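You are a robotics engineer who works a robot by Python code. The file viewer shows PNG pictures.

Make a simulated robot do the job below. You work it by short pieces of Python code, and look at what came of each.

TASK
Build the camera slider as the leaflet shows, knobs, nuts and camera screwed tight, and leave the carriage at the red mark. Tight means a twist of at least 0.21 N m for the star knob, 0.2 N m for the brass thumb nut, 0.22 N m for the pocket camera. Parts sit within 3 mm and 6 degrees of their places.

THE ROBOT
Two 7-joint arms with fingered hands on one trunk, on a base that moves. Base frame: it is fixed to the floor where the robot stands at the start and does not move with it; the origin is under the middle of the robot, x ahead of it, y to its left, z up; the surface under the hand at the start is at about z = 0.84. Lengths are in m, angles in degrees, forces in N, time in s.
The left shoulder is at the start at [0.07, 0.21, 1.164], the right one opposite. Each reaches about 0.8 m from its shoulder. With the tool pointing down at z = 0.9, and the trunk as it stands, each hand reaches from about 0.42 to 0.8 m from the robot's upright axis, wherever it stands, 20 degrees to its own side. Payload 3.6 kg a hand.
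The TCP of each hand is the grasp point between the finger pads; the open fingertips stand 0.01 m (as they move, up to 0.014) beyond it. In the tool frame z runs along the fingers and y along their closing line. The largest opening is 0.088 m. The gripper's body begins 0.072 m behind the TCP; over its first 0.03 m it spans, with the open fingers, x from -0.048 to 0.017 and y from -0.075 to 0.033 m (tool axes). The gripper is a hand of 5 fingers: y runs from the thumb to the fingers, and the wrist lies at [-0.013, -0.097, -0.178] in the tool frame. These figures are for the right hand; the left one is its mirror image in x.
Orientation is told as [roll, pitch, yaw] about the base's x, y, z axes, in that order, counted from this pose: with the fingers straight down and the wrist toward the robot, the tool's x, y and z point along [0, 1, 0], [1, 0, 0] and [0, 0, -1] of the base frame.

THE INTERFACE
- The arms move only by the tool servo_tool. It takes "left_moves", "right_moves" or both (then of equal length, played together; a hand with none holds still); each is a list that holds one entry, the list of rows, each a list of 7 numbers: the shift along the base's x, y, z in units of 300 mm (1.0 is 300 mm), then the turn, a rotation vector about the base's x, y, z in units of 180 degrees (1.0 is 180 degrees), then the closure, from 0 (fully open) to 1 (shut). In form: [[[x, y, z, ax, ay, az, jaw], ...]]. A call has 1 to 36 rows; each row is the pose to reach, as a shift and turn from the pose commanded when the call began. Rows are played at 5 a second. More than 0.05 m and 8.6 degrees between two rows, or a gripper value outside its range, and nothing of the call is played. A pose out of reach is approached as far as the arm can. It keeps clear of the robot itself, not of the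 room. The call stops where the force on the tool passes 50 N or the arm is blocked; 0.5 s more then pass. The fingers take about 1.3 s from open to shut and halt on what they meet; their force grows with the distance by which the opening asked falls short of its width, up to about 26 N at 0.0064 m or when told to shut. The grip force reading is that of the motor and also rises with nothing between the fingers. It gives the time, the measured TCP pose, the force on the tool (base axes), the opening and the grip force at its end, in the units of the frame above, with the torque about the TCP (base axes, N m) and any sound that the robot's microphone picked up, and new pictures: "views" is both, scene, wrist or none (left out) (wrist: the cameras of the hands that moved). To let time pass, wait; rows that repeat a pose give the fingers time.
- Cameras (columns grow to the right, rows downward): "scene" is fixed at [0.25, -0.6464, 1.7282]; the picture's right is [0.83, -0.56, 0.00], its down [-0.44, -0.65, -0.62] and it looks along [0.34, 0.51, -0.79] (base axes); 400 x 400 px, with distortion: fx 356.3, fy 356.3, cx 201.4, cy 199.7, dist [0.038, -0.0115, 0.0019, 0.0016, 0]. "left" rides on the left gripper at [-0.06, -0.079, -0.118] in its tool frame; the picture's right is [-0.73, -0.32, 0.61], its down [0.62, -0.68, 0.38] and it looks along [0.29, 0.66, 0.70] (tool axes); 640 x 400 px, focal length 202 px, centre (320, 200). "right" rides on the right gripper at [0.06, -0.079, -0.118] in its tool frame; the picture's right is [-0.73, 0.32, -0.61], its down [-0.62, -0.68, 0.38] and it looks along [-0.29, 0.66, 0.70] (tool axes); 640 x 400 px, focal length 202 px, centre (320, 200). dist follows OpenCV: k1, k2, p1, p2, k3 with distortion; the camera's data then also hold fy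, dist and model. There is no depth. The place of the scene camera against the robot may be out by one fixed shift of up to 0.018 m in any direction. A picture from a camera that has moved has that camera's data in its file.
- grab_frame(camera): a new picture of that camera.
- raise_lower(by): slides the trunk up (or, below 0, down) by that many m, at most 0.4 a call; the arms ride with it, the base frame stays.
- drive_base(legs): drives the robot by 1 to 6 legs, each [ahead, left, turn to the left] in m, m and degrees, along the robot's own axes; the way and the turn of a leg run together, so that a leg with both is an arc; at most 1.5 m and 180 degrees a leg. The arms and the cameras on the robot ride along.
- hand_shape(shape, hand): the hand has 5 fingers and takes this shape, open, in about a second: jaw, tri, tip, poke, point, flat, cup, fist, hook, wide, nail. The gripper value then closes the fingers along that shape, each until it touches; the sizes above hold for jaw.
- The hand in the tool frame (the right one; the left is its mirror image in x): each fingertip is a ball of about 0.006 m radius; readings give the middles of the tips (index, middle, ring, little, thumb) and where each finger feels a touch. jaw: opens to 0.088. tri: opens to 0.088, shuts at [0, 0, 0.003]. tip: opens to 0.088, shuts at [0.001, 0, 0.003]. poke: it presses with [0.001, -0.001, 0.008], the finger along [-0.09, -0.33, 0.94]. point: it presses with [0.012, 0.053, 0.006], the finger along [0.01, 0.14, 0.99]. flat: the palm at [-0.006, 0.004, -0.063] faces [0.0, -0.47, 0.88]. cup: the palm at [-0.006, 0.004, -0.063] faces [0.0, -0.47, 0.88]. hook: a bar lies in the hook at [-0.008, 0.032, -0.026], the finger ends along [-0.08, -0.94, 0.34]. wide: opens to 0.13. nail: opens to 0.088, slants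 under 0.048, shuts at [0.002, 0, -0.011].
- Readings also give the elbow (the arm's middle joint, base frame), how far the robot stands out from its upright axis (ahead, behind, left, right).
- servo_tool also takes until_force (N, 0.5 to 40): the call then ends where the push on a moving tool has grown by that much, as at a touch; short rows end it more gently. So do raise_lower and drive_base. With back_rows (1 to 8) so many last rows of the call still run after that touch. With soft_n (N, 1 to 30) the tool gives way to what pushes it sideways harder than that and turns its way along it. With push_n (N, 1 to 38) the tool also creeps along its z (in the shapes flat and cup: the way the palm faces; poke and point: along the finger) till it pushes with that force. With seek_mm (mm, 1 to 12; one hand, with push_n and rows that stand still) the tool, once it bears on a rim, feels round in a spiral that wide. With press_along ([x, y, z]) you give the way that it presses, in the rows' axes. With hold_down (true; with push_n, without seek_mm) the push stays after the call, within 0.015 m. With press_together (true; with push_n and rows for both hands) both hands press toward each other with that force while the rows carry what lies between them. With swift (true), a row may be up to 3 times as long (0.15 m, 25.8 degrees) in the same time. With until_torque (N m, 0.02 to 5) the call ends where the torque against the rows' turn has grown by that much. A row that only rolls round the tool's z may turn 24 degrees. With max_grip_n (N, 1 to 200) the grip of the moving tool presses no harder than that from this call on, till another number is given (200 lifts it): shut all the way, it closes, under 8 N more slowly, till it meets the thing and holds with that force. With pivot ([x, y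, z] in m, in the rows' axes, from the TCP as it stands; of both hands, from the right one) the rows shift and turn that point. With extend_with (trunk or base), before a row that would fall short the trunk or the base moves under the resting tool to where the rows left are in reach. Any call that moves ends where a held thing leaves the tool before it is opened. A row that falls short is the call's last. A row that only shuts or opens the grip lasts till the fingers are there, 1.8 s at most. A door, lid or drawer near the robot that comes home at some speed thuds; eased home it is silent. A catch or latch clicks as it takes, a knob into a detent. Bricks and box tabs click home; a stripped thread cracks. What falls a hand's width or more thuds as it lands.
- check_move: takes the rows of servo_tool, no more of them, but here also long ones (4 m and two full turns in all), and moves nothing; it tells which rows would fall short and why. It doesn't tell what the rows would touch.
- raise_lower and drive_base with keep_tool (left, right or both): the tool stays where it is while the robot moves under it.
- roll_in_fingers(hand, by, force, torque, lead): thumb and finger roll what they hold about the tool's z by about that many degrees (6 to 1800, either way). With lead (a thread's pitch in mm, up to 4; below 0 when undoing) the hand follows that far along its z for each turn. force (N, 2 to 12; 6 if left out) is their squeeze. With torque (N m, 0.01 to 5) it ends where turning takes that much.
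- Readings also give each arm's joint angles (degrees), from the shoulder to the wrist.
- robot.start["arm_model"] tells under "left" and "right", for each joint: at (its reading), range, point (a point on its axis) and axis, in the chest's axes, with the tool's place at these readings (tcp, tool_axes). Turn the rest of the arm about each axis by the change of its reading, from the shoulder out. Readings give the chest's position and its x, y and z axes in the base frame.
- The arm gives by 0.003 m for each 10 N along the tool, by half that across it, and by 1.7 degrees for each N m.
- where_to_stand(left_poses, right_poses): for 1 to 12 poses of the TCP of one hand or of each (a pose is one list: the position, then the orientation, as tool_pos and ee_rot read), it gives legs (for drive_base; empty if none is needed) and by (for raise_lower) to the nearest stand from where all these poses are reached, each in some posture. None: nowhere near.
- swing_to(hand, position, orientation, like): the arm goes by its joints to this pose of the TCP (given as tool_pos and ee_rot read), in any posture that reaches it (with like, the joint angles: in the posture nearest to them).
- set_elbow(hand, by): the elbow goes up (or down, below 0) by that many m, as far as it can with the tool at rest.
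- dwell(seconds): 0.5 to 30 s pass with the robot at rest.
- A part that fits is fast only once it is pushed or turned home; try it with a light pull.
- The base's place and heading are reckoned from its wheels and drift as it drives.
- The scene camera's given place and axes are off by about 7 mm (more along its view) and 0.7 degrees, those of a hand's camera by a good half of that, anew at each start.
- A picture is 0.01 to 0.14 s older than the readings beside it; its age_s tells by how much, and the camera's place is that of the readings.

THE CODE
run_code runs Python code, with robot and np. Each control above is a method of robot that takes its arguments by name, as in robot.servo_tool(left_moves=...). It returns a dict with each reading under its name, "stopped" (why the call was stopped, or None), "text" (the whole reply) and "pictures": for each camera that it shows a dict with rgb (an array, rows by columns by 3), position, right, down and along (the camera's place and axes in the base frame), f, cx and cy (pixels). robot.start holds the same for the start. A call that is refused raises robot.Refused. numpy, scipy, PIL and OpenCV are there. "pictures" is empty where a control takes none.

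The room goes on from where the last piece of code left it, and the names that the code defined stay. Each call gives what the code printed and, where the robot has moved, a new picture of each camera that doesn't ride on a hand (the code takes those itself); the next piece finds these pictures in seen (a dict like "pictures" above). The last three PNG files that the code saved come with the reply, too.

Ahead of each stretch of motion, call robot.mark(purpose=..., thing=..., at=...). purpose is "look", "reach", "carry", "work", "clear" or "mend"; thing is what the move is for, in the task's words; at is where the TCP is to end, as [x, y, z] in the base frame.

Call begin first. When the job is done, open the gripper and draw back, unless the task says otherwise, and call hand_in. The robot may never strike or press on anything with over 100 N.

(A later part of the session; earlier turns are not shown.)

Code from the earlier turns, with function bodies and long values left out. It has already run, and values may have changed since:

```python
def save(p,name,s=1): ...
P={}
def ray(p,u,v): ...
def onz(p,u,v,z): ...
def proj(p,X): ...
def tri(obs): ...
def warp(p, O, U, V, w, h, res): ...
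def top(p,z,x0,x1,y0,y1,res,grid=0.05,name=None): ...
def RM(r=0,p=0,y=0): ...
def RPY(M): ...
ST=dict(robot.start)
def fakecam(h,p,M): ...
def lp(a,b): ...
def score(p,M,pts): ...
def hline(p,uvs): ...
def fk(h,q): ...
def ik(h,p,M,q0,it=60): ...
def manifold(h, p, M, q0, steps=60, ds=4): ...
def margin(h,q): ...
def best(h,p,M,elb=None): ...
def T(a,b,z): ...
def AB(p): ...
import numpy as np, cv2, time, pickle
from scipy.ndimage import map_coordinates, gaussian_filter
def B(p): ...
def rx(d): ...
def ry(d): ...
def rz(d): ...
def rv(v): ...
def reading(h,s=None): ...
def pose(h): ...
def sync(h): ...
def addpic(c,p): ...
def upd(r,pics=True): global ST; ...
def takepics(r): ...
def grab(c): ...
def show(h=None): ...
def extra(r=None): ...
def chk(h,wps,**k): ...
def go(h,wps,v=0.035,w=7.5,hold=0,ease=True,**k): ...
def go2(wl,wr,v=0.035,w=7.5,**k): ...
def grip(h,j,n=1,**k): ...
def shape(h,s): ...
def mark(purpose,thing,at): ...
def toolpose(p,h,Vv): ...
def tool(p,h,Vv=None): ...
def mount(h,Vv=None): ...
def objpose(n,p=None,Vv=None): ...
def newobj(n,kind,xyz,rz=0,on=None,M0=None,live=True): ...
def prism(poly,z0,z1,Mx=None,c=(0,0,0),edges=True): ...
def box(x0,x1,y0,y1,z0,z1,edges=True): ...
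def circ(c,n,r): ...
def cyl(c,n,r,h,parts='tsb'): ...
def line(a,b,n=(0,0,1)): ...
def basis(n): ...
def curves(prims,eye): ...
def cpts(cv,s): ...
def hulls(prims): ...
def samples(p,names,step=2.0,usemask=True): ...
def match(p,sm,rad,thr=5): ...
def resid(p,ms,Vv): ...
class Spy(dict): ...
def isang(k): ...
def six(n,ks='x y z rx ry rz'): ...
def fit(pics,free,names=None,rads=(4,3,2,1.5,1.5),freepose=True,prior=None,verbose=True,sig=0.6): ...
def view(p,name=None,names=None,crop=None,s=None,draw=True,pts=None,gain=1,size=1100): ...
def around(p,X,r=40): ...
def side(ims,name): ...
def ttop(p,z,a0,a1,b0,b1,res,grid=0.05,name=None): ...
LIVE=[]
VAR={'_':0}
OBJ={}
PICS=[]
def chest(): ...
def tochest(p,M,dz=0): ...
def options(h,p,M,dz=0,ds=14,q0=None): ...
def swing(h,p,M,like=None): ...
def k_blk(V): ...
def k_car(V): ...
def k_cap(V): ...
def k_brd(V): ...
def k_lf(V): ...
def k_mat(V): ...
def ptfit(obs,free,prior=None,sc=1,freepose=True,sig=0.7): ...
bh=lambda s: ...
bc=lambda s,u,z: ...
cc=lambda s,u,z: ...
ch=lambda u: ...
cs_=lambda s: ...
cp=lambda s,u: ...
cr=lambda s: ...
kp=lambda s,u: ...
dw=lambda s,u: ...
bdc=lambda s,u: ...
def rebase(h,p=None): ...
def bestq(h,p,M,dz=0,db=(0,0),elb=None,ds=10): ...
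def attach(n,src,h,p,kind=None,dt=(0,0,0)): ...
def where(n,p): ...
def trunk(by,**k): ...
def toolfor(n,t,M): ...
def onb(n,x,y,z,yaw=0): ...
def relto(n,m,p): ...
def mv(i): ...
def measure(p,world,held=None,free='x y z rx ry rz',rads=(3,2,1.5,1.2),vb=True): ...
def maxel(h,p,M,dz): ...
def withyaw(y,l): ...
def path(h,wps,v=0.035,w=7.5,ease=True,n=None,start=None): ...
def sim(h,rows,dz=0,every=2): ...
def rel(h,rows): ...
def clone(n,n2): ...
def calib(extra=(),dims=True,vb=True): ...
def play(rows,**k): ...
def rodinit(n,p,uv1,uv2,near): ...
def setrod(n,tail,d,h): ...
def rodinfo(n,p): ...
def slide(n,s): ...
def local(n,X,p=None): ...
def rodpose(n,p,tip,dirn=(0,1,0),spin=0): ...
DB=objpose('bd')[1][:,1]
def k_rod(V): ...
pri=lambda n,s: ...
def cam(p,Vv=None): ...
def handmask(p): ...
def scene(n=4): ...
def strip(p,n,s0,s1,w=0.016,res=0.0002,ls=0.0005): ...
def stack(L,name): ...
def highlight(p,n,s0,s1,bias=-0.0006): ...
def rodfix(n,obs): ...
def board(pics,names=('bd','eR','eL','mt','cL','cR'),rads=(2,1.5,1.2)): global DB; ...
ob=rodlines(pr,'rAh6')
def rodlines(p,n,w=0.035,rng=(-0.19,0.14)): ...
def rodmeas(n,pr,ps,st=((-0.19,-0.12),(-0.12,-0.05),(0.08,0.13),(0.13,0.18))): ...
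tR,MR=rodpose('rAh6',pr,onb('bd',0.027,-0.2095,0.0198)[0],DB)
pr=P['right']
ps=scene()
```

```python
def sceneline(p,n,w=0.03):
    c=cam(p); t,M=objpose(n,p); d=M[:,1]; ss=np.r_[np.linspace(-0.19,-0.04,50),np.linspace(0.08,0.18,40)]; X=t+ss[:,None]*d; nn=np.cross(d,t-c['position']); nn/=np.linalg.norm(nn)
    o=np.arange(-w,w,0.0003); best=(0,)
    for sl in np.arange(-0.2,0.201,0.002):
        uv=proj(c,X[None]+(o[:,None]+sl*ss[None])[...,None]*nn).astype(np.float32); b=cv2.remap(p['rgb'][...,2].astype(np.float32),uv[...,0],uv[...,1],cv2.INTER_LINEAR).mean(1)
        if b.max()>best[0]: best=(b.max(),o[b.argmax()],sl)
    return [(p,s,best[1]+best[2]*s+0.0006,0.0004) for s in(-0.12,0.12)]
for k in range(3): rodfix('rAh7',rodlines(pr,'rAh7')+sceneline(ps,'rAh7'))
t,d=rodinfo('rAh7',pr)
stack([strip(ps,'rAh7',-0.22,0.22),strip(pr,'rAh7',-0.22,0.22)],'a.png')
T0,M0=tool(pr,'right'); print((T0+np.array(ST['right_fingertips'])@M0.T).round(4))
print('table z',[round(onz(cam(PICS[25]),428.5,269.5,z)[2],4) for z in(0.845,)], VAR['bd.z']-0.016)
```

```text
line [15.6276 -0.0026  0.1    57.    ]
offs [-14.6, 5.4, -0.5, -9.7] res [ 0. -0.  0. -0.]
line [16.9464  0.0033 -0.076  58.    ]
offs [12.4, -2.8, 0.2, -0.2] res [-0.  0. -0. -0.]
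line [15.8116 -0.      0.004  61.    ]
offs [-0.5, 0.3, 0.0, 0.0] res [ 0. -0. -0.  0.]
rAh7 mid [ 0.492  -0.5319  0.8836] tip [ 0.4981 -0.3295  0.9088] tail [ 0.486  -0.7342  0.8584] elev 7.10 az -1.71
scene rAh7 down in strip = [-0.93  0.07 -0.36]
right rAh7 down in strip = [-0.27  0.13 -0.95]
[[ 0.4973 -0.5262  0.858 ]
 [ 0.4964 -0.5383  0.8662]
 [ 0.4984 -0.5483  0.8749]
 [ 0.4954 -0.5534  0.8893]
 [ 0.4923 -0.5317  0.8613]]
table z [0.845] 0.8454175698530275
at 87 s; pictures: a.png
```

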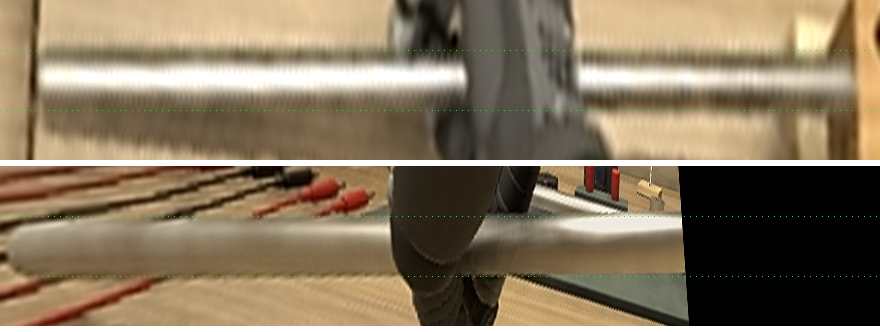

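```python
rebase('right',pr); p0,M0=pose('right')
p1=p0+[0,-0.020,-0.0045]
mark('mend','rod',p1)
rows=[(p0+[0,-0.006,0],M0,1),(p0+[0,-0.014,-0.001],M0,1),(p1+[0,0,0.0015],M0,1),(p1,M0,1)]+[(p1,M0,j) for j in(0.96,0.93,0.90,0.87,0.84,0.81,0.78,0.75,0.75,0.75)]
play({'right':rows},views='wrist')
pr=P['right']; ps=scene()
side([view(pr,crop=(130,0,450,400),draw=False,s=1.9),view(ps,crop=(170,220,360,400),draw=False,s=4)],'a.png')
```

```text
rebase right [-1.  -0.5 -0.1] [0.07 0.12 0.24]
right t 90.4 rd [ 0.4972 -0.5494  0.8597] [-29.6  -7.5   8.7] cmd [ 0.4961 -0.5494  0.8584] [-29.5  -7.5   8.7] F [-0.1  0.6  0.3] T [0.02 0.02 0.  ] w 0.0225 ff 0.1 q [54, 59, -105, 105, -7, -62, 79] elb [ 0.24 -0.67  1.19]
  > left_mean force: [0.1, 0.02, -0.72] | left_touch: [[-0.0058, 0.0473, -0.0095], [0.0085, 0.0464, 0.003], [0.0231, 0.0455, 0.0015], -, [-0.0002, -0.0429, -0.0094]] | right_mean force: [-0.05, -0.04, -0.03]
at 90 s; pictures: scene, a.png
```

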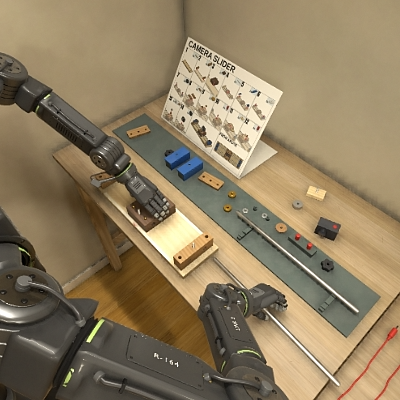

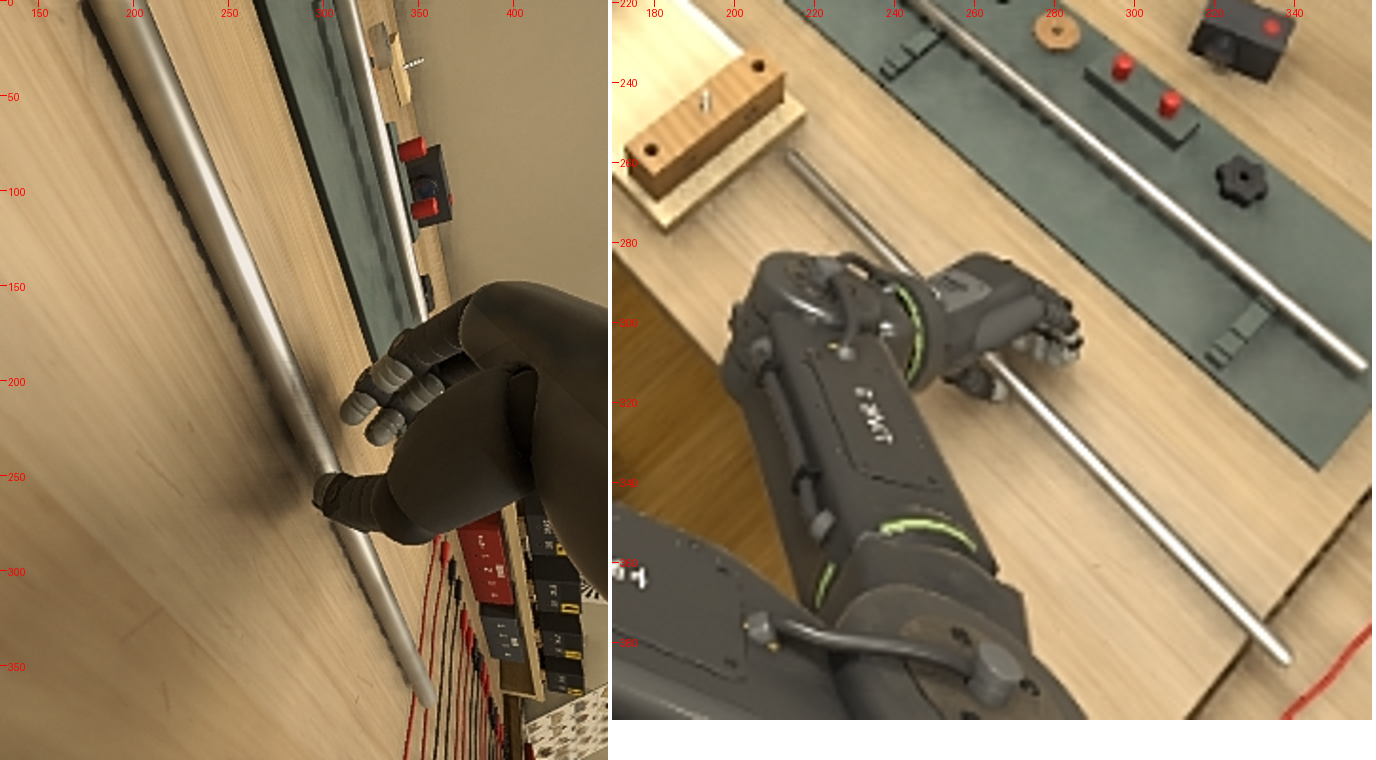

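```python
ZT=0.8447
cs=cam(ps); a1=onz(cs,212.5,256.5,ZT+0.006); a2=onz(cs,338.5,385,ZT+0.006); print(a1,a2,np.linalg.norm(a1-a2))
LIVE.remove('rAh7'); m=(a1+a2)/2; newobj('rdA2','rod',m,np.degrees(np.arctan2(-(a1-a2)[0],(a1-a2)[1]))); pr['objs']=ps['objs']=list(LIVE)
measure(pr,['rdB','mt'],rads=(2,1.5),vb=False)
def rodfix(n,obs):
    A=[];b=[]; t,M=objpose(n,obs[0][0]); d=M[:,1]
    for p,s,off,sg in obs:
        nn=np.cross(d,t+s*d-cam(p)['position']); nn/=np.linalg.norm(nn); u,w=nn@M[:,0],nn@M[:,2]
        A.append(np.array([u,w,u*s,w*s])/sg); b.append(off/sg)
    x,*_=np.linalg.lstsq(np.array(A),np.array(b),rcond=None); print('offs',[round(o[2]*1000,1) for o in obs],'res',np.round(np.array(A)@x-b,1))
    t2=t+M[:,0]*x[0]+M[:,2]*x[1]; d2=d+M[:,0]*x[2]+M[:,2]*x[3]; d2/=np.linalg.norm(d2)
    h=OBJ[n]['on']; T0,M0=tool(obs[0][0],h) if h else (np.zeros(3),np.eye(3)); setrod(n,M0.T@(t2-d2*0.204-T0),M0.T@d2,h)
rodmeas('rdA2',pr,ps)
stack([strip(ps,'rdA2',-0.22,0.22),strip(pr,'rdA2',-0.22,0.22)],'a.png')
t,d=rodinfo('rdA2',pr); rebase('right',pr)
az=np.degrees(np.arctan2(-d[0],d[1])); MG=RM(0,0,az)
mark('mend','rod',t+[0,0,0.004])
p0,M0=pose('right')
go('right',[(p0+[0,0,0.012],ry(2)@rx(10)@M0,0.65),(t+[0,0,0.022],MG,0.6)],v=0.015,w=7,quiet=True)
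shape('right','tri'); show('right'); print(ST['right_fingertips'])
pr=grab('right'); view(pr,'b.png',s=1.7)
```

```text
[ 0.50271942 -0.34330391  0.8507    ] [ 0.48922407 -0.7533064   0.8507    ] 0.4102245298375767
line [22.5132  0.0045  0.     60.    ]
offs [4.5, 4.5, 0.1, 0.0, 0.5, -5.7] res [-0.  -0.   1.5 -0.4 -7.5  6.4]
offs [0, 0, -0.8, 0.2, 3.8, -3.2] res [-0.   0.   2.  -0.6 -9.5  8.1]
rdA2 mid [ 0.5013 -0.5484  0.8412] tip [ 0.513  -0.3448  0.8373] tail [ 0.4896 -0.752   0.8451] elev -1.09 az -3.28
tip in board [  47.1 -228.1  -24.1]
scene rdA2 down in strip = [-0.93  0.05 -0.36]
right rdA2 down in strip = [-0.6   0.02 -0.8 ]
rdA2 mid [ 0.5013 -0.5484  0.8412] tip [ 0.513  -0.3448  0.8373] tail [ 0.4896 -0.752   0.8451] elev -1.09 az -3.28
rebase right [1.6 0.8 1.9] [-0.   -0.08 -0.03]
right t 93.0 rd [ 0.5027 -0.5487  0.8647] [-0.2 -0.1 -3.3] cmd [ 0.5013 -0.5484  0.8632] [ 0.   0.  -3.3] F [-0.1  0.2 -0.2] T [ 0.    0.   -0.01] w 0.0864 ff 0.1 q [60, 66, -104, 101, 18, -36, 83] elb [ 0.22 -0.69  1.23]
  > left_touch: [[-0.0056, 0.0468, -0.009], [0.0089, 0.0459, 0.0032], [0.0231, 0.0465, 0.001], -, [-0.0003, -0.0431, -0.0087]]
[[0.0081, 0.0505, 0.0013], [-0.0086, 0.0493, 0.0035], [-0.0198, -0.0058, -0.0422], [-0.0313, -0.0068, -0.0486], [-0.0003, -0.0496, 0.0014]]
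at 93 s; pictures: scene, a.png, b.png
```

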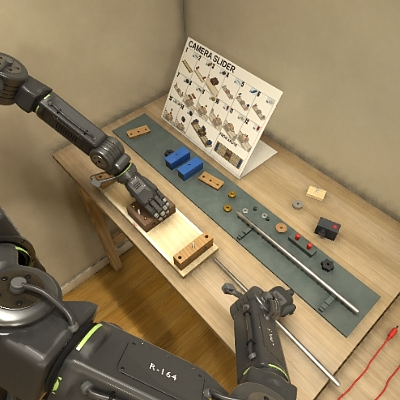

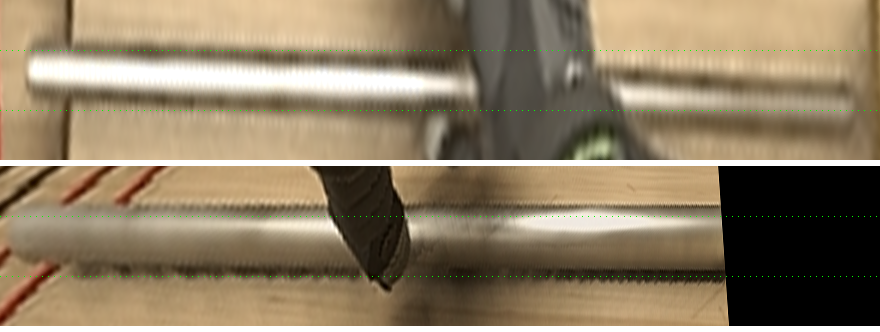

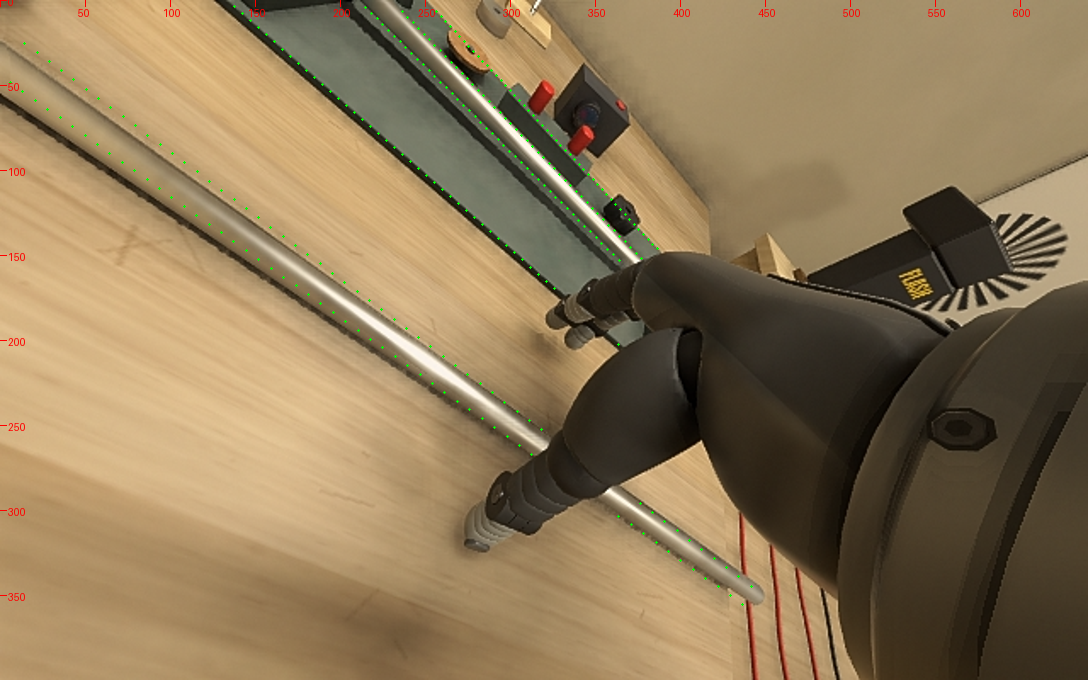

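```python
newobj('rdA2','rod',(0.496,-0.548,0.8507),-1.9)
pr0=PICS[pr['id']-2] if PICS[pr['id']-2]['hand']=='right' else None; print([ (p['id'],p['hand']) for p in PICS[-4:]])
ps2=scene(); 
measure(pr,['rdB','mt'],rads=(2,1.5),vb=False)
ob=[highlight(ps2,'rdA2',*s) for s in((-0.19,-0.12),(-0.12,-0.07),(0.15,0.19))]+[highlight(ps,'rdA2',*s) for s in((-0.19,-0.12),(-0.12,-0.03),(0.10,0.18))]; print([round(o[2]*1000,1) for o in ob])
stack([strip(ps2,'rdA2',-0.22,0.22),strip(pr0,'rdA2',-0.22,0.22),strip(pr,'rdA2',-0.22,0.22)],'a.png')
```

```text
[(53, 'scene'), (54, 'right'), (55, 'scene'), (56, 'right')]
[0.1, 0.1, -5.6, 0.1, -0.0, 0.9]
scene rdA2 down in strip = [-0.93  0.03 -0.36]
right rdA2 down in strip = [-0.57  0.02 -0.82]
right rdA2 down in strip = [-0.88  0.03 -0.48]
at 93 s; pictures: a.png
```

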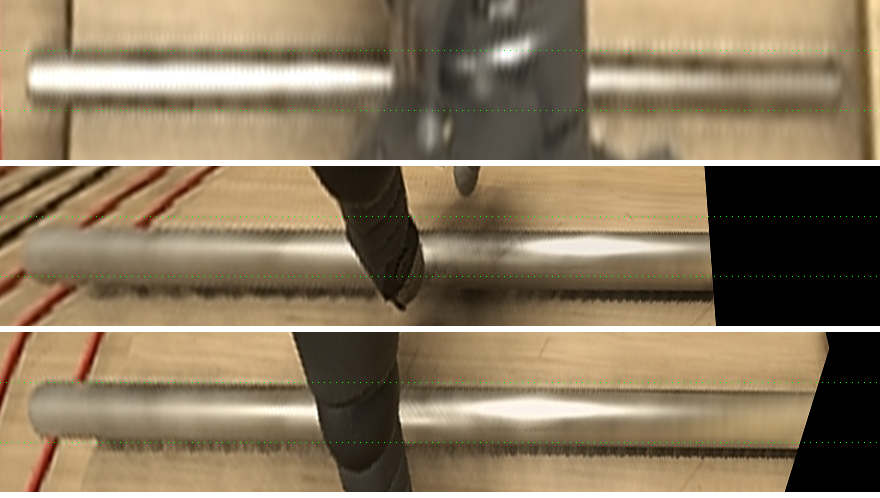

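```python
newobj('rdA2','rod',(0.4973,-0.551,0.847),-1.65); rebase('right',pr)
MG=RM(0,0,-1.65); t=np.array([0.4973,-0.551,0.847])
mark('mend','rod',t+[0,0,0.004])
go('right',[(t+[0,0,0.012],MG,0.70)],v=0.01,quiet=True)
play({'right':[(t+[0,0,z],MG,0.70) for z in(0.009,0.006,0.004,0.002,0.0,-0.002)]},until_force=2)
p0,_=pose('right'); pr=grab('right'); measure(pr,['rdB','mt','rdA2'],rads=(1.5,1.5)); print(tool(pr,'right')[0],ST['right_fingertips'])
view(pr,'a.png',crop=(130,0,470,400),s=1.9)
```

```text
rebase right [1.1 0.2 0.7] [-0.15  0.01 -0.1 ]
right t 96.0 rd [ 0.496  -0.551   0.8509] [-0.1  0.  -1.6] cmd [ 0.496  -0.551   0.8509] [-0.1  0.  -1.6] F [-0.8 -0.2  0.7] T [-0.03  0.01  0.02] w 0.0277 ff 0.0 q [58, 66, -104, 99, 16, -34, 83] elb [ 0.22 -0.69  1.22]
STOPPED: stopped in row 6 (right hand): the force on the tool changed by as much as was asked; the commanded pose now lies on the row's line, as far along as the tool got
  > left_touch: [[-0.0058, 0.046, -0.0087], [0.0084, 0.0464, 0.0029], [0.0228, 0.046, 0.0006], -, [-0.0018, -0.0435, -0.0084]] | stopped in row 6 (right hand): the force on the tool changed by as much as was asked; the commanded pose now lies on the row's line, as far along as the tool got
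58/mt:87,0.23 58/rdA2:98,0.14 58/rdB:88,0.14
  r39 x 0.68(0.25) y -0.08(0.80) z -0.93(0.33) rx 0.02(0.07) ry 0.09(0.08) rz -0.09(0.07)
[ 0.49614191 -0.55067829  0.84932059] [[0.0069, 0.019, 0.0033], [-0.0088, 0.0193, 0.003], [-0.0203, -0.0059, -0.0463], [-0.0308, -0.0059, -0.0517], [-0.0003, -0.0191, 0.0027]]
at 96 s; pictures: scene, a.png
```

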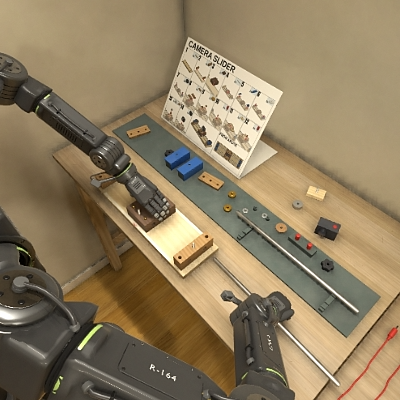

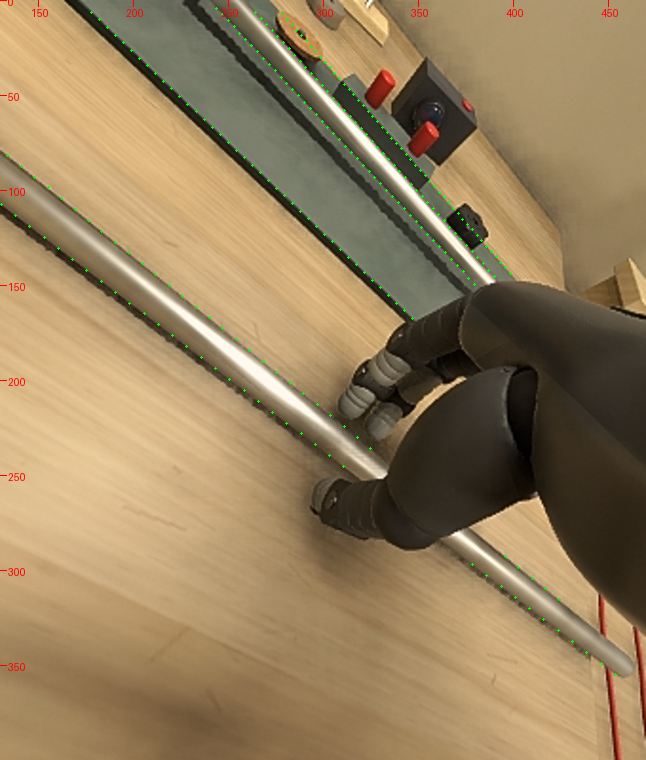

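```python
ZT=0.841
rebase('right',pr); p0,M0=pose('right')
grip('right',1.0,max_grip_n=8,views='wrist'); print(ST['right_fingertips'])
pr=P['right']; attach('rA8','rdA2','right',pr); pr['objs']=list(LIVE)
print([round(VAR[k]*1000,1) for k in six('rA8','x y z')])
stack([strip(pr,'rA8',-0.22,0.22)],'a.png')
```

```text
rebase right [ 0.2  0.3 -1.6] [ 0.04  0.15 -0.14]
right t 98.0 rd [ 0.4958 -0.5511  0.8514] [-0.1  0.  -1.6] cmd [ 0.4961 -0.5507  0.8493] [-0.1  0.2 -1.7] F [-0.7 -0.1  1.4] T [ 0.    0.   -0.02] w 0.0061 ff 8.1 q [58, 66, -104, 99, 16, -34, 83] elb [ 0.22 -0.69  1.22]
  > left_mean force: [0.27, 0.25, -0.88] | left_touch: [[-0.0062, 0.0476, -0.0086], [0.009, 0.0463, 0.0028], [0.0231, 0.0458, 0.0008], -, [-0.0006, -0.0429, -0.0075]] | right_mean force: [-0.06, 0.13, 0.84] | right_touch: [[0.0079, 0.005, 0.004], [-0.0073, 0.0044, 0.0037], -, -, [0.0, -0.0072, 0.0042]]
[[0.0083, 0.0087, 0.0021], [-0.008, 0.0088, 0.0041], [-0.0198, -0.0061, -0.0511], [-0.0297, -0.0064, -0.0559], [0.0002, -0.0107, 0.0027]]
[-0.2, 2.0, 3.7]
right rA8 down in strip = [-0.83  0.02 -0.56]
at 98 s; pictures: scene, a.png
```

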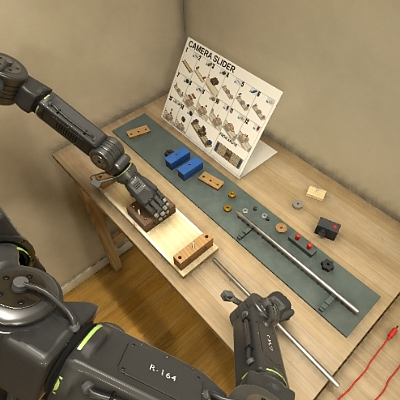

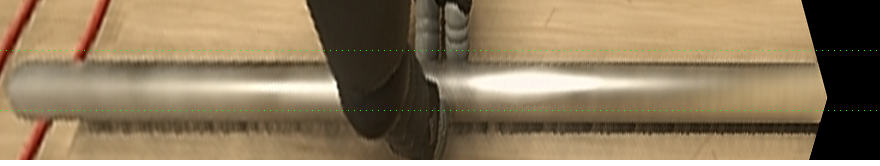

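```python
VAR['rA8.y']=-0.001
rebase('right',pr); p0,M0=pose('right')
tR,MR=rodpose('rA8',pr,onb('bd',0.027,-0.213,0.0198)[0],DB); print(tR,RPY(MR))
mark('carry','rod',tR)
go('right',[(p0+[0,0.002,0.026],M0,1),(tR,MR,1)],v=0.012,w=2.5,views='wrist')
pr=P['right']; ps=scene(); clone('rA8','rA9'); pr['objs']=ps['objs']=list(LIVE)
measure(pr,['rdB','mt'],rads=(2,1.5),vb=False)
stack([strip(ps,'rA9',-0.22,0.22),strip(pr,'rA9',-0.22,0.22)],'a.png')
view(pr,'b.png',s=1.5)
```

```text
rebase right [-0.8 -0.   1.4] [-0.03 -0.1   0.09]
[ 0.49369073 -0.53342997  0.8849239 ] [-0.08655698  0.05274396 -0.0565659 ]
right t 99.6 rd [ 0.4934 -0.5353  0.8829] [-0.1  0.1  0.1] cmd [ 0.4937 -0.5334  0.8849] [-0.1  0.1 -0.1] F [-0.2  0.3 -0.2] T [ 0.03  0.03 -0.01] w 0.0062 ff 9.0 q [62, 68, -103, 105, 21, -38, 78] elb [ 0.21 -0.7   1.23]
  > left_touch: [[-0.0058, 0.0479, -0.0081], [0.0086, 0.0455, 0.0029], [0.0236, 0.0469, 0.0008], -, [-0.0009, -0.0431, -0.008]] | right_touch: [[0.008, 0.0048, 0.0035], [-0.0068, 0.0047, 0.0036], -, -, [-0.0007, -0.0068, 0.0042]]
scene rA9 down in strip = [-0.93  0.   -0.37]
right rA9 down in strip = [-0.84  0.   -0.54]
at 100 s; pictures: scene, a.png, b.png
```

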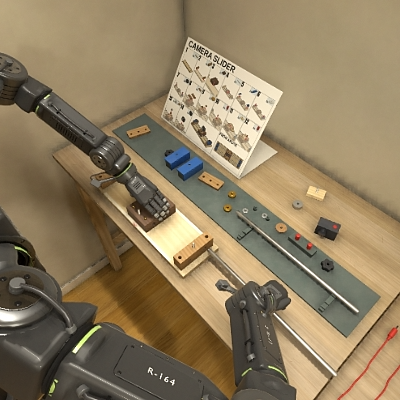

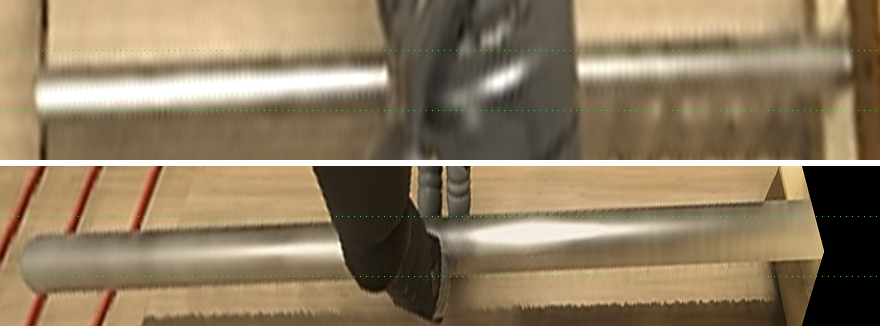

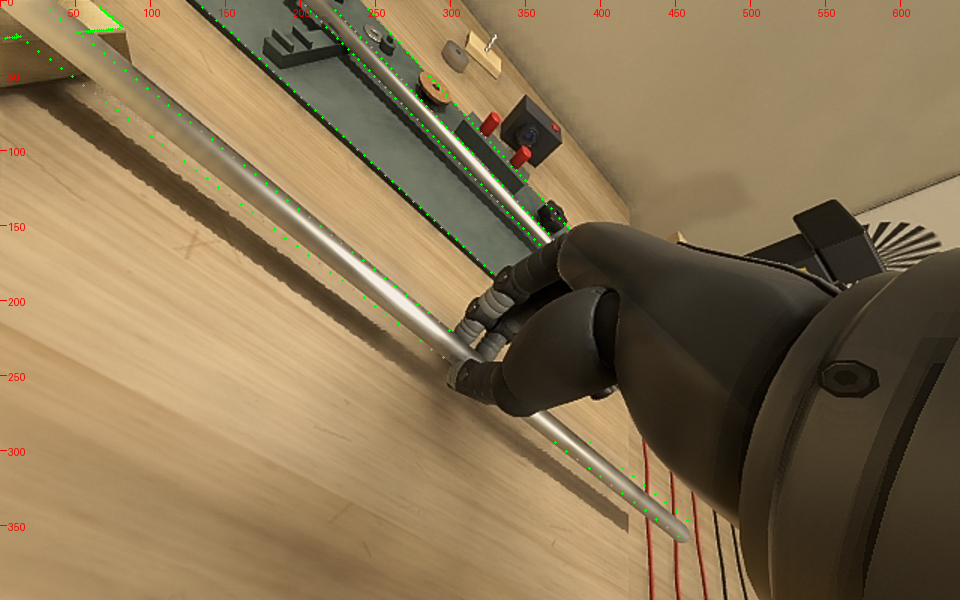

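```python
pl=grab('left'); measure(pl,['bd','eR'],None,rads=(1.5,1.2),vb=False)
def edgeoff(p,n,s0,s1):
    """mid offset and width of the rod from its two outer edges"""
    c=cam(p); t,M=objpose(n,p); d=M[:,1]; X=t+np.linspace(s0,s1,60)[:,None]*d; nn=np.cross(d,X[30]-c['position']); nn/=np.linalg.norm(nn)
    o=np.arange(-0.009,0.009,0.00005); uv=proj(c,X[None]+o[:,None,None]*nn)
    a=np.stack([map_coordinates(p['rgb'][...,k].astype(float),[uv[...,1],uv[...,0]],order=3) for k in range(3)],-1).mean(1)
    g=np.linalg.norm(a[8:]-a[:-8],axis=-1); oo=o[4:-4]
    e=[oo[np.argmax(g*(np.abs(oo-s*0.006)<0.0016))] for s in(-1,1)]
    return (p,(s0+s1)/2,(e[0]+e[1])/2,0.0002),e[1]-e[0]
def midprior(n,p,y=-0.001,z=0.0038,sg=0.0007):
    T0,M0=tool(p,OBJ[n]['on']); t,M=objpose(n,p); dd=T0+M0@[0,y,z]-t
    return [(M0[:,1],dd@M[:,1],dd@M0[:,1],sg),(M0[:,2],dd@M[:,1],dd@M0[:,2],sg)]
def rodfix(n,obs,extra=(),vb=True):
    A=[];b=[]; p=obs[0][0]; t,M=objpose(n,p); d=M[:,1]; rows=[]
    for q,s,off,sg in obs:
        tq,Mq=objpose(n,q); nn=np.cross(Mq[:,1],tq+s*Mq[:,1]-cam(q)['position']); nn/=np.linalg.norm(nn); rows.append((M@Mq.T@nn,s,off,sg))
    for nn,s,off,sg in rows+list(extra):
        u,w=nn@M[:,0],nn@M[:,2]; A.append(np.array([u,w,u*s,w*s])/sg); b.append(off/sg)
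    A=np.array(A); x,*_=np.linalg.lstsq(A,np.array(b),rcond=None); Cv=np.linalg.inv(A.T@A); J=np.array([[1,0,.204,0],[0,1,0,.204]])
    if vb: print('offs',[round(o[2]*1000,1) for o in obs],'res',np.round(A@x-b,1),'tip sd',np.round(np.sqrt(np.diag(J@Cv@J.T))*1000,1))
    t2=t+M[:,0]*x[0]+M[:,2]*x[1]; d2=d+M[:,0]*x[2]+M[:,2]*x[3]; d2/=np.linalg.norm(d2)
    h=OBJ[n]['on']; T0,M0=tool(p,h) if h else (np.zeros(3),np.eye(3)); setrod(n,M0.T@(t2-d2*0.204-T0),M0.T@d2,h)
STS=((-0.19,-0.12),(-0.12,-0.04),(0.08,0.12),(0.12,0.16))
rodfix('rA9',rodlines(pr,'rA9')+sceneline(ps,'rA9'),midprior('rA9',pr))
for k in range(3):
    eo=[edgeoff(pr,'rA9',*s) for s in((-0.18,-0.08),(0.03,0.09),(0.09,0.15))]
    rodfix('rA9',[e[0] for e in eo]+[highlight(ps,'rA9',*s) for s in STS],midprior('rA9',pr),vb=k==2)
print([round(e[1]*1000,2) for e in eo]); t,d=rodinfo('rA9',pr); print('tip in board',(local('bd',t+d*0.204)*1000).round(1))
stack([strip(ps,'rA9',-0.22,0.22),strip(pl,'rA9',-0.22,0.22),strip(pr,'rA9',-0.22,0.22)],'a.png')
rebase('right',pr)
for sp in(-15,-25): print(sp,[bestq('right',*rodpose('rA9',pr,onb('bd',0.027,y,0.0198)[0],DB,sp))[:2] for y in(-0.215,-0.034)])
```

```text
line [20.2769 -0.0001 -0.02   60.    ]
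offs [2.3, -1.7, 2.1, -2.7] res [-0.1 -0.2  0.3  0.3  0.3  0. ] tip sd [1.5 2.6]
offs [0.0, -0.0, 0.0, 0.1, -0.3, -0.1, 0.0] res [-0.1 -0.  -0.1 -0.2  0.7  0.3 -0.   0.3  0.1] tip sd [1.  1.8]
[11.65, 12.0, 12.05]
rA9 mid [ 0.4941 -0.5345  0.879 ] tip [ 0.4986 -0.3305  0.8793] tail [ 0.4896 -0.7384  0.8786] elev 0.11 az -1.26
tip in board [  32.7 -213.8   17.9]
scene rA9 down in strip = [-0.93  0.02 -0.37]
left rA9 down in strip = [-0.6   0.01 -0.8 ]
right rA9 down in strip = [-0.84  0.02 -0.55]
rebase right [ 1.2 -0.8 -2.1] [0.06 0.07 0.02]
-15 [(36, [-5, 56, -25, 108, 5, -35, 55]), (24, [0, 25, -33, 112, -13, -57, 45])]
-25 [(37, [-10, 55, -25, 107, -21, -29, 76]), (33, [-3, 27, -35, 111, -29, -48, 58])]
at 100 s; pictures: a.png
```

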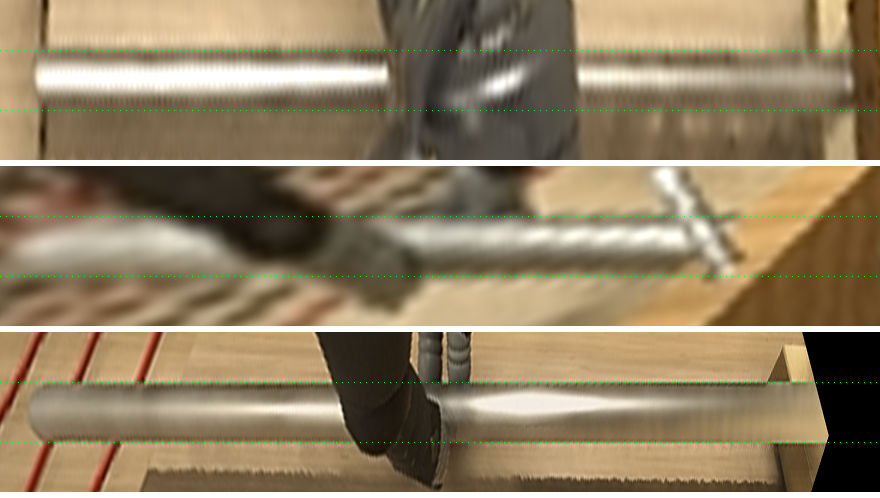

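```python
tR,MR=rodpose('rA9',pr,onb('bd',0.027,-0.2105,0.0198)[0],DB,0)
def spin(p,M,axis_pt,deg,ax=None):
    ax=DB if ax is None else ax; Rr=rv(ax*np.radians(deg)); return axis_pt+Rr@(p-axis_pt),Rr@M
tR,MR=spin(tR,MR,onb('bd',0.027,-0.3,0.0198)[0],-22); print(tR,RPY(MR))
mark('carry','rod',tR)
go('right',[(tR,MR,1)],v=0.004,w=5,views='wrist')
pr9,ps9=pr,ps
pr=P['right']; ps=scene(); clone('rA9','rA10'); pr['objs']=ps['objs']=list(LIVE)
def rodmeas(n,pr,ps,STS=STS,extra=True):
    measure(pr,['rdB','mt'] if 'rdB' in LIVE else ['mt'],rads=(2,1.5),vb=False)
    rodfix(n,rodlines(pr,n,w=0.02)+sceneline(ps,n,w=0.02),midprior(n,pr) if extra else ())
    for k in range(3):
        eo=[edgeoff(pr,n,*s) for s in((-0.18,-0.08),(0.03,0.09),(0.09,0.15))]
        rodfix(n,[e[0] for e in eo]+[highlight(ps,n,*s) for s in STS],midprior(n,pr) if extra else (),vb=k==2)
    print('widths',[round(e[1]*1000,2) for e in eo]); t,d=rodinfo(n,pr); print('tip in board',(local('bd',t+d*0.204)*1000).round(1))
rodmeas('rA10',pr,ps)
pl=grab('left'); measure(pl,['bd','eR'],None,rads=(1.5,1.2),vb=False)
stack([strip(ps,'rA10',-0.22,0.22),strip(pl,'rA10',-0.22,0.22),strip(pr,'rA10',-0.22,0.22)],'a.png')
view(ps,'b.png',crop=(192,238,222,264),s=15,names=['eR'])
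```

```text
[ 0.49197116 -0.53090943  0.88510478] [ -0.62356509 -21.87475738   1.26237244]
right t 101.3 rd [ 0.4909 -0.5308  0.887 ] [ -0.2 -22.1   1. ] cmd [ 0.492  -0.5309  0.8851] [ -0.6 -21.9   1.3] F [ 0.1  0.2 -0.9] T [ 0.01 -0.    0.01] w 0.0062 ff 7.9 q [41, 70, -92, 109, -30, -42, 114] elb [ 0.18 -0.7   1.21]
  > left_touch: [[-0.006, 0.0473, -0.0073], [0.0087, 0.0455, 0.0037], [0.0231, 0.0463, 0.0008], -, [-0.0014, -0.0428, -0.0075]] | right_touch: [[0.0079, 0.0055, 0.0036], [-0.0061, 0.0052, 0.0045], -, -, [-0.0008, -0.0072, 0.0046]]
line [20.2685  0.0001 -0.008  60.    ]
offs [1.1, -0.5, 0.0, -0.4] res [-0.1 -0.1  0.3  0.3  0.4  0.5] tip sd [0.5 1. ]
offs [-0.1, 0.3, -0.2, 0.0, -0.3, -0.2, -0.0] res [ 0.1 -1.7  1.  -0.1  0.8  0.4  0.   0.4  1. ] tip sd [0.4 0.7]
widths [11.9, 11.05, 12.0]
rA10 mid [ 0.4923 -0.5312  0.8819] tip [ 0.4929 -0.3272  0.8852] tail [ 0.4918 -0.7352  0.8785] elev 0.94 az -0.16
tip in board [  27.  -210.5   23.8]
scene rA10 down in strip = [-0.93  0.01 -0.37]
left rA10 down in strip = [-0.6   0.01 -0.8 ]
right rA10 down in strip = [-0.57  0.02 -0.82]
at 101 s; pictures: scene, a.png, b.png
```

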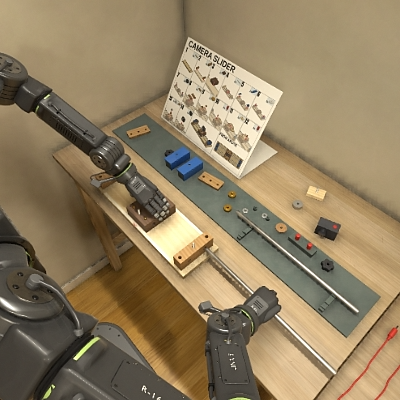

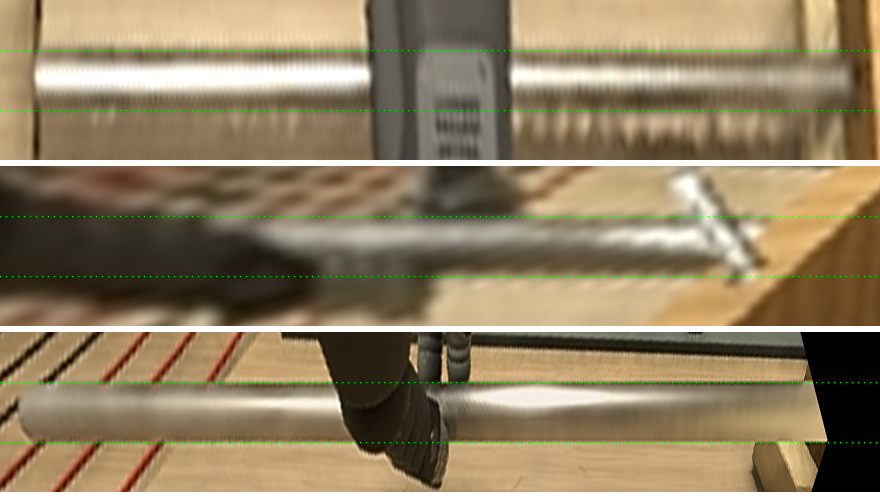

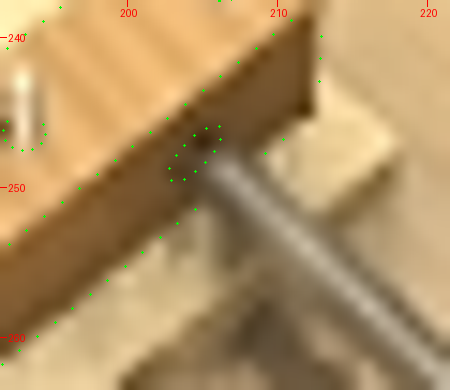

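```python
def rodmeas(n,pr,ps,STS=STS,extra=True,world=('rdB','mt','bd','eR')):
    measure(pr,[w for w in world if w in LIVE],rads=(2,1.5),vb=False)
    rodfix(n,rodlines(pr,n,w=0.02)+sceneline(ps,n,w=0.02),midprior(n,pr) if extra else (),vb=False)
    for k in range(3):
        eo=[edgeoff(pr,n,*s) for s in((-0.18,-0.08),(0.03,0.09),(0.09,0.15))]; eo2=[e for e in eo if abs(e[1]-0.012)<0.0006]
        rodfix(n,[e[0] for e in (eo2 if len(eo2)>1 else eo)]+[highlight(ps,n,*s) for s in STS],midprior(n,pr) if extra else (),vb=k==2)
    print('widths',[round(e[1]*1000,2) for e in eo]); t,d=rodinfo(n,pr); tip=local('bd',t+d*0.204); print('tip in board',(tip*1000).round(1)); return tip
tip=rodmeas('rA10',pr,ps)
rebase('right',pr); p0,M0=pose('right')
dv=np.array([0.027,-0.2085,0.0198])-tip; print(dv)
assert np.linalg.norm(dv)<0.008
go('right',[(p0+dv,M0,1)],v=0.003,views='wrist')
pr=P['right']; ps=scene(); clone('rA10','rA11'); pr['objs']=ps['objs']=list(LIVE)
tip=rodmeas('rA11',pr,ps)
side([view(ps,crop=(192,238,222,264),s=15,names=['eR']),view(pr,crop=(0,0,130,90),s=4.5)],'a.png')
```

```text
line [20.0801 -0.0003 -0.002  60.    ]
offs [0.0, 0.0, 0.1, -0.3, -0.2, 0.0] res [-0.2 -0.2 -0.1  0.7  0.4 -0.   0.5  0.8] tip sd [0.4 0.7]
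widths [11.9, 11.0, 12.0]
rA10 mid [ 0.4922 -0.5309  0.8821] tip [ 0.4927 -0.3269  0.8858] tail [ 0.4918 -0.7348  0.8785] elev 1.02 az -0.13
tip in board [  26.8 -210.2   24.4]
rebase right [-0.7  0.3  1.3] [ 0.46 -0.12 -0.18]
[ 0.0001901   0.00171579 -0.00455063]
right t 102.1 rd [ 0.4913 -0.5309  0.8815] [ -0.1 -22.1   1. ] cmd [ 0.4914 -0.5289  0.8818] [ -0.1 -22.    0.9] F [ 0.6 -0.2 -0.2] T [-0.02  0.02  0.  ] w 0.0062 ff 7.9 q [41, 70, -92, 108, -31, -42, 114] elb [ 0.18 -0.7   1.21]
  > left_touch: [[-0.006, 0.047, -0.0074], [0.0086, 0.0452, 0.0025], [0.0234, 0.0458, 0.0019], -, [-0.0011, -0.0432, -0.0077]] | right_touch: [[0.0081, 0.0053, 0.0042], [-0.0074, 0.0036, 0.0044], -, -, [0.0002, -0.0063, 0.0038]]
line [20.0487  0.0001  0.002  60.    ]
offs [-0.0, -0.0, 0.0, 0.1, -0.2, -0.1, 0.1] res [-0.1  0.1 -0.1 -0.3  0.5  0.2 -0.2  0.1  0.2] tip sd [0.4 0.7]
widths [11.8, 11.95, 11.95]
rA11 mid [ 0.4925 -0.5307  0.8768] tip [ 0.493  -0.3267  0.8803] tail [ 0.492  -0.7346  0.8734] elev 0.98 az -0.14
tip in board [  27.1 -210.    18.9]
at 102 s; pictures: scene, a.png
```

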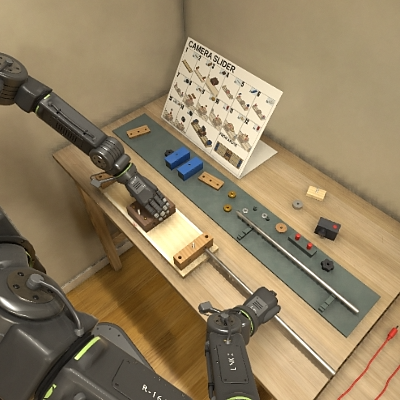

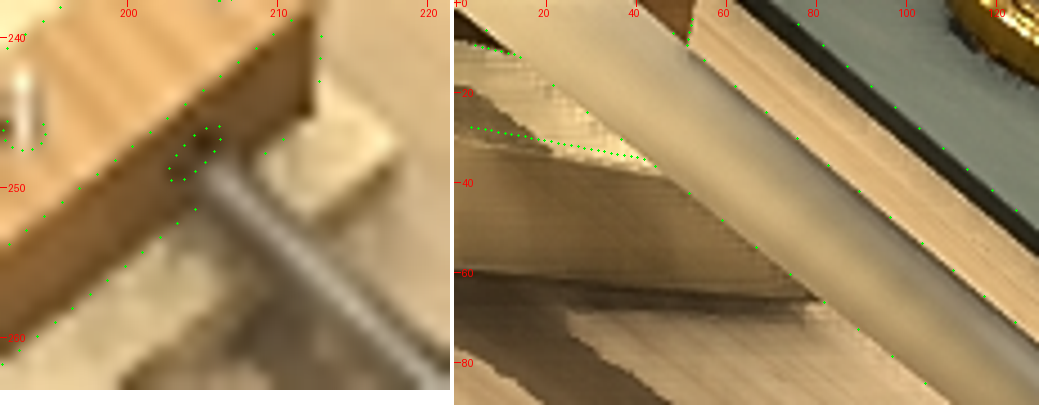

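```python
rebase('right',pr); t,d=rodinfo('rA11',pr)
rows=[]
for y in np.r_[-0.209,-0.207,-0.205,-0.202,-0.199,-0.195,np.arange(-0.19,-0.054,0.009)]:
    f=np.clip((y+0.200)/0.06,0,1); dd=d*(1-f)+(DB+[0,0,-0.004])*f; dd/=np.linalg.norm(dd)
    ztip=0.0199+(y+0.19)*dd[2]*(y>-0.19)
    rows.append((*rodpose('rA11',pr,onb('bd',0.027,y,ztip)[0],dd+1e-9),1))
mark('work','rod',rows[-1][0])
print(len(rows),robot.check_move(right_moves=rel('right',rows))['text'][:100])
play({'right':rows},until_force=2.5,views='wrist')
pr=P['right']; pl=grab('left'); ps=scene()
side([view(pl,crop=(220,40,400,220),s=3.6,draw=False),view(ps,crop=(130,190,270,330),s=4.6,draw=False)],'a.png')
```

```text
rebase right [ 0.5 -1.5 -1. ] [ 0.02 -0.01  0.01]
rA11 mid [ 0.4925 -0.5307  0.8768] tip [ 0.493  -0.3267  0.8803] tail [ 0.492  -0.7346  0.8734] elev 0.98 az -0.14
22 every row is in reach
right fingertips at the last pose, as now bent (base frame): [[0.548, -0.29, 0
right t 109.4 rd [ 0.4906 -0.3741  0.8865] [ -1.7 -21.7   1.7] cmd [ 0.4922 -0.3754  0.8856] [ -1.4 -22.    1.5] F [-0.4  0.7 -0.4] T [-0.03 -0.02  0.  ] w 0.0061 ff 8.0 q [43, 49, -94, 113, -21, -66, 99] elb [ 0.24 -0.64  1.14]
  > left_touch: [[-0.007, 0.0467, -0.0077], [0.0099, 0.0459, 0.0038], [0.0233, 0.0455, 0.0014], -, [-0.0009, -0.0425, -0.0074]] | right_touch: [[0.0078, 0.005, 0.0035], [-0.0064, 0.0044, 0.0035], -, -, [0.0003, -0.007, 0.0038]]
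at 109 s; pictures: scene, a.png
```

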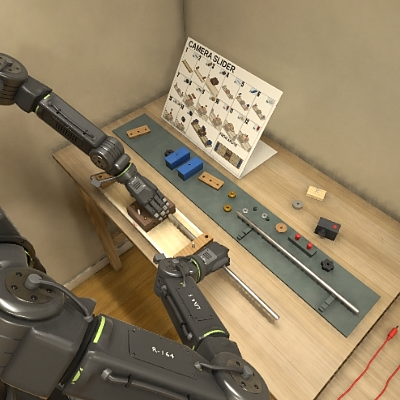

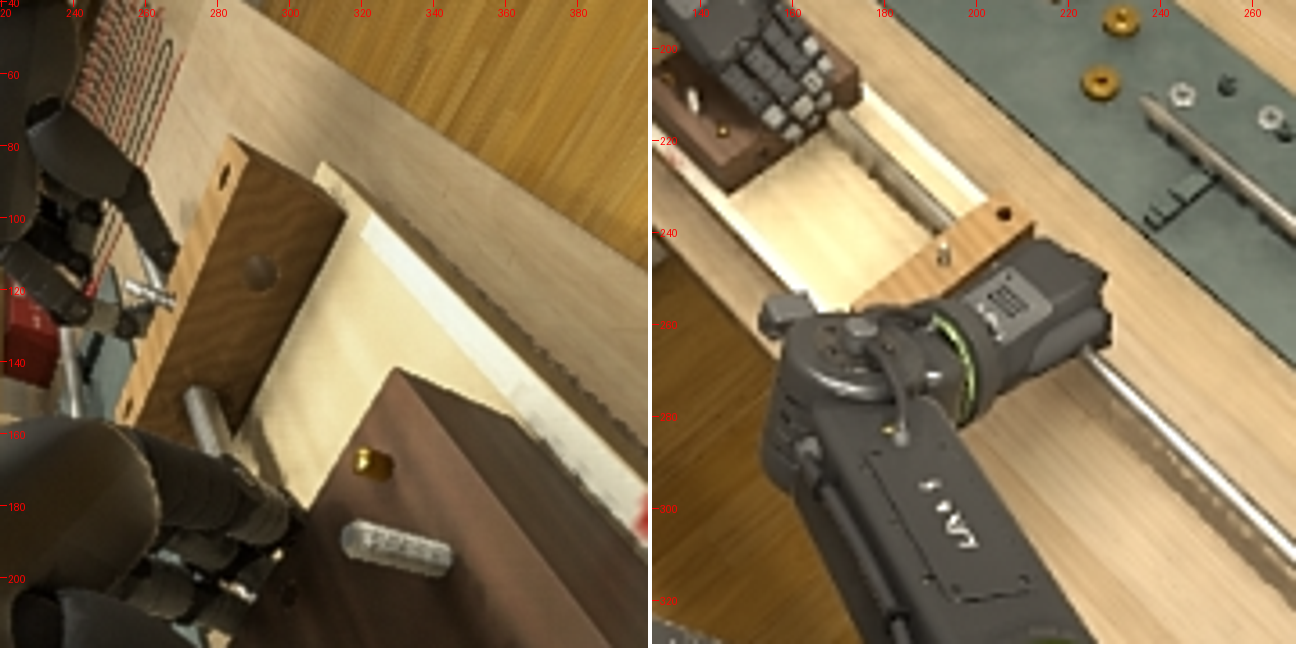

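```python
clone('rA11','rA12'); pl['objs']=pr['objs']=ps['objs']=list(LIVE)
measure(pr,['rdB','mt','bd','eR'],rads=(2,1.5,1.2)); measure(pl,['bd','eR'],'cah4',rads=(1.5,1.2),vb=False); relto('cah4','bd',pl)
view(pr,'a.png',s=1.7)
stack([strip(ps,'rA12',-0.22,0.22),strip(pl,'rA12',-0.22,0.22),strip(pr,'rA12',-0.22,0.22)],'b.png')
t,d=rodinfo('rA12',pr); print((local('bd',t+d*0.204)*1000).round(1),(local('bd',t+d*0.068)*1000).round(1))
```

```text
68/bd:138,0.52 68/eR:401,0.22 68/mt:75,0.23 68/rdB:41,0.53
  r44 x 0.14(0.06) y -0.02(0.07) z -0.63(0.10) rx 0.10(0.05) ry -0.10(0.03) rz -0.06(0.05)
cah4 in bd [-0.16 -1.93 -0.04] [-0.04 -0.25  0.75]
scene rA12 down in strip = [-0.93 -0.   -0.37]
left rA12 down in strip = [-0.65 -0.01 -0.76]
right rA12 down in strip = [-0.57 -0.01 -0.82]
rA12 mid [ 0.4919 -0.3742  0.8817] tip [ 0.4917 -0.1702  0.8805] tail [ 0.4921 -0.5782  0.8829] elev -0.34 az 0.05
[ 25.6 -53.5  19. ] [  25.9 -189.5   19.9]
at 109 s; pictures: a.png, b.png
```

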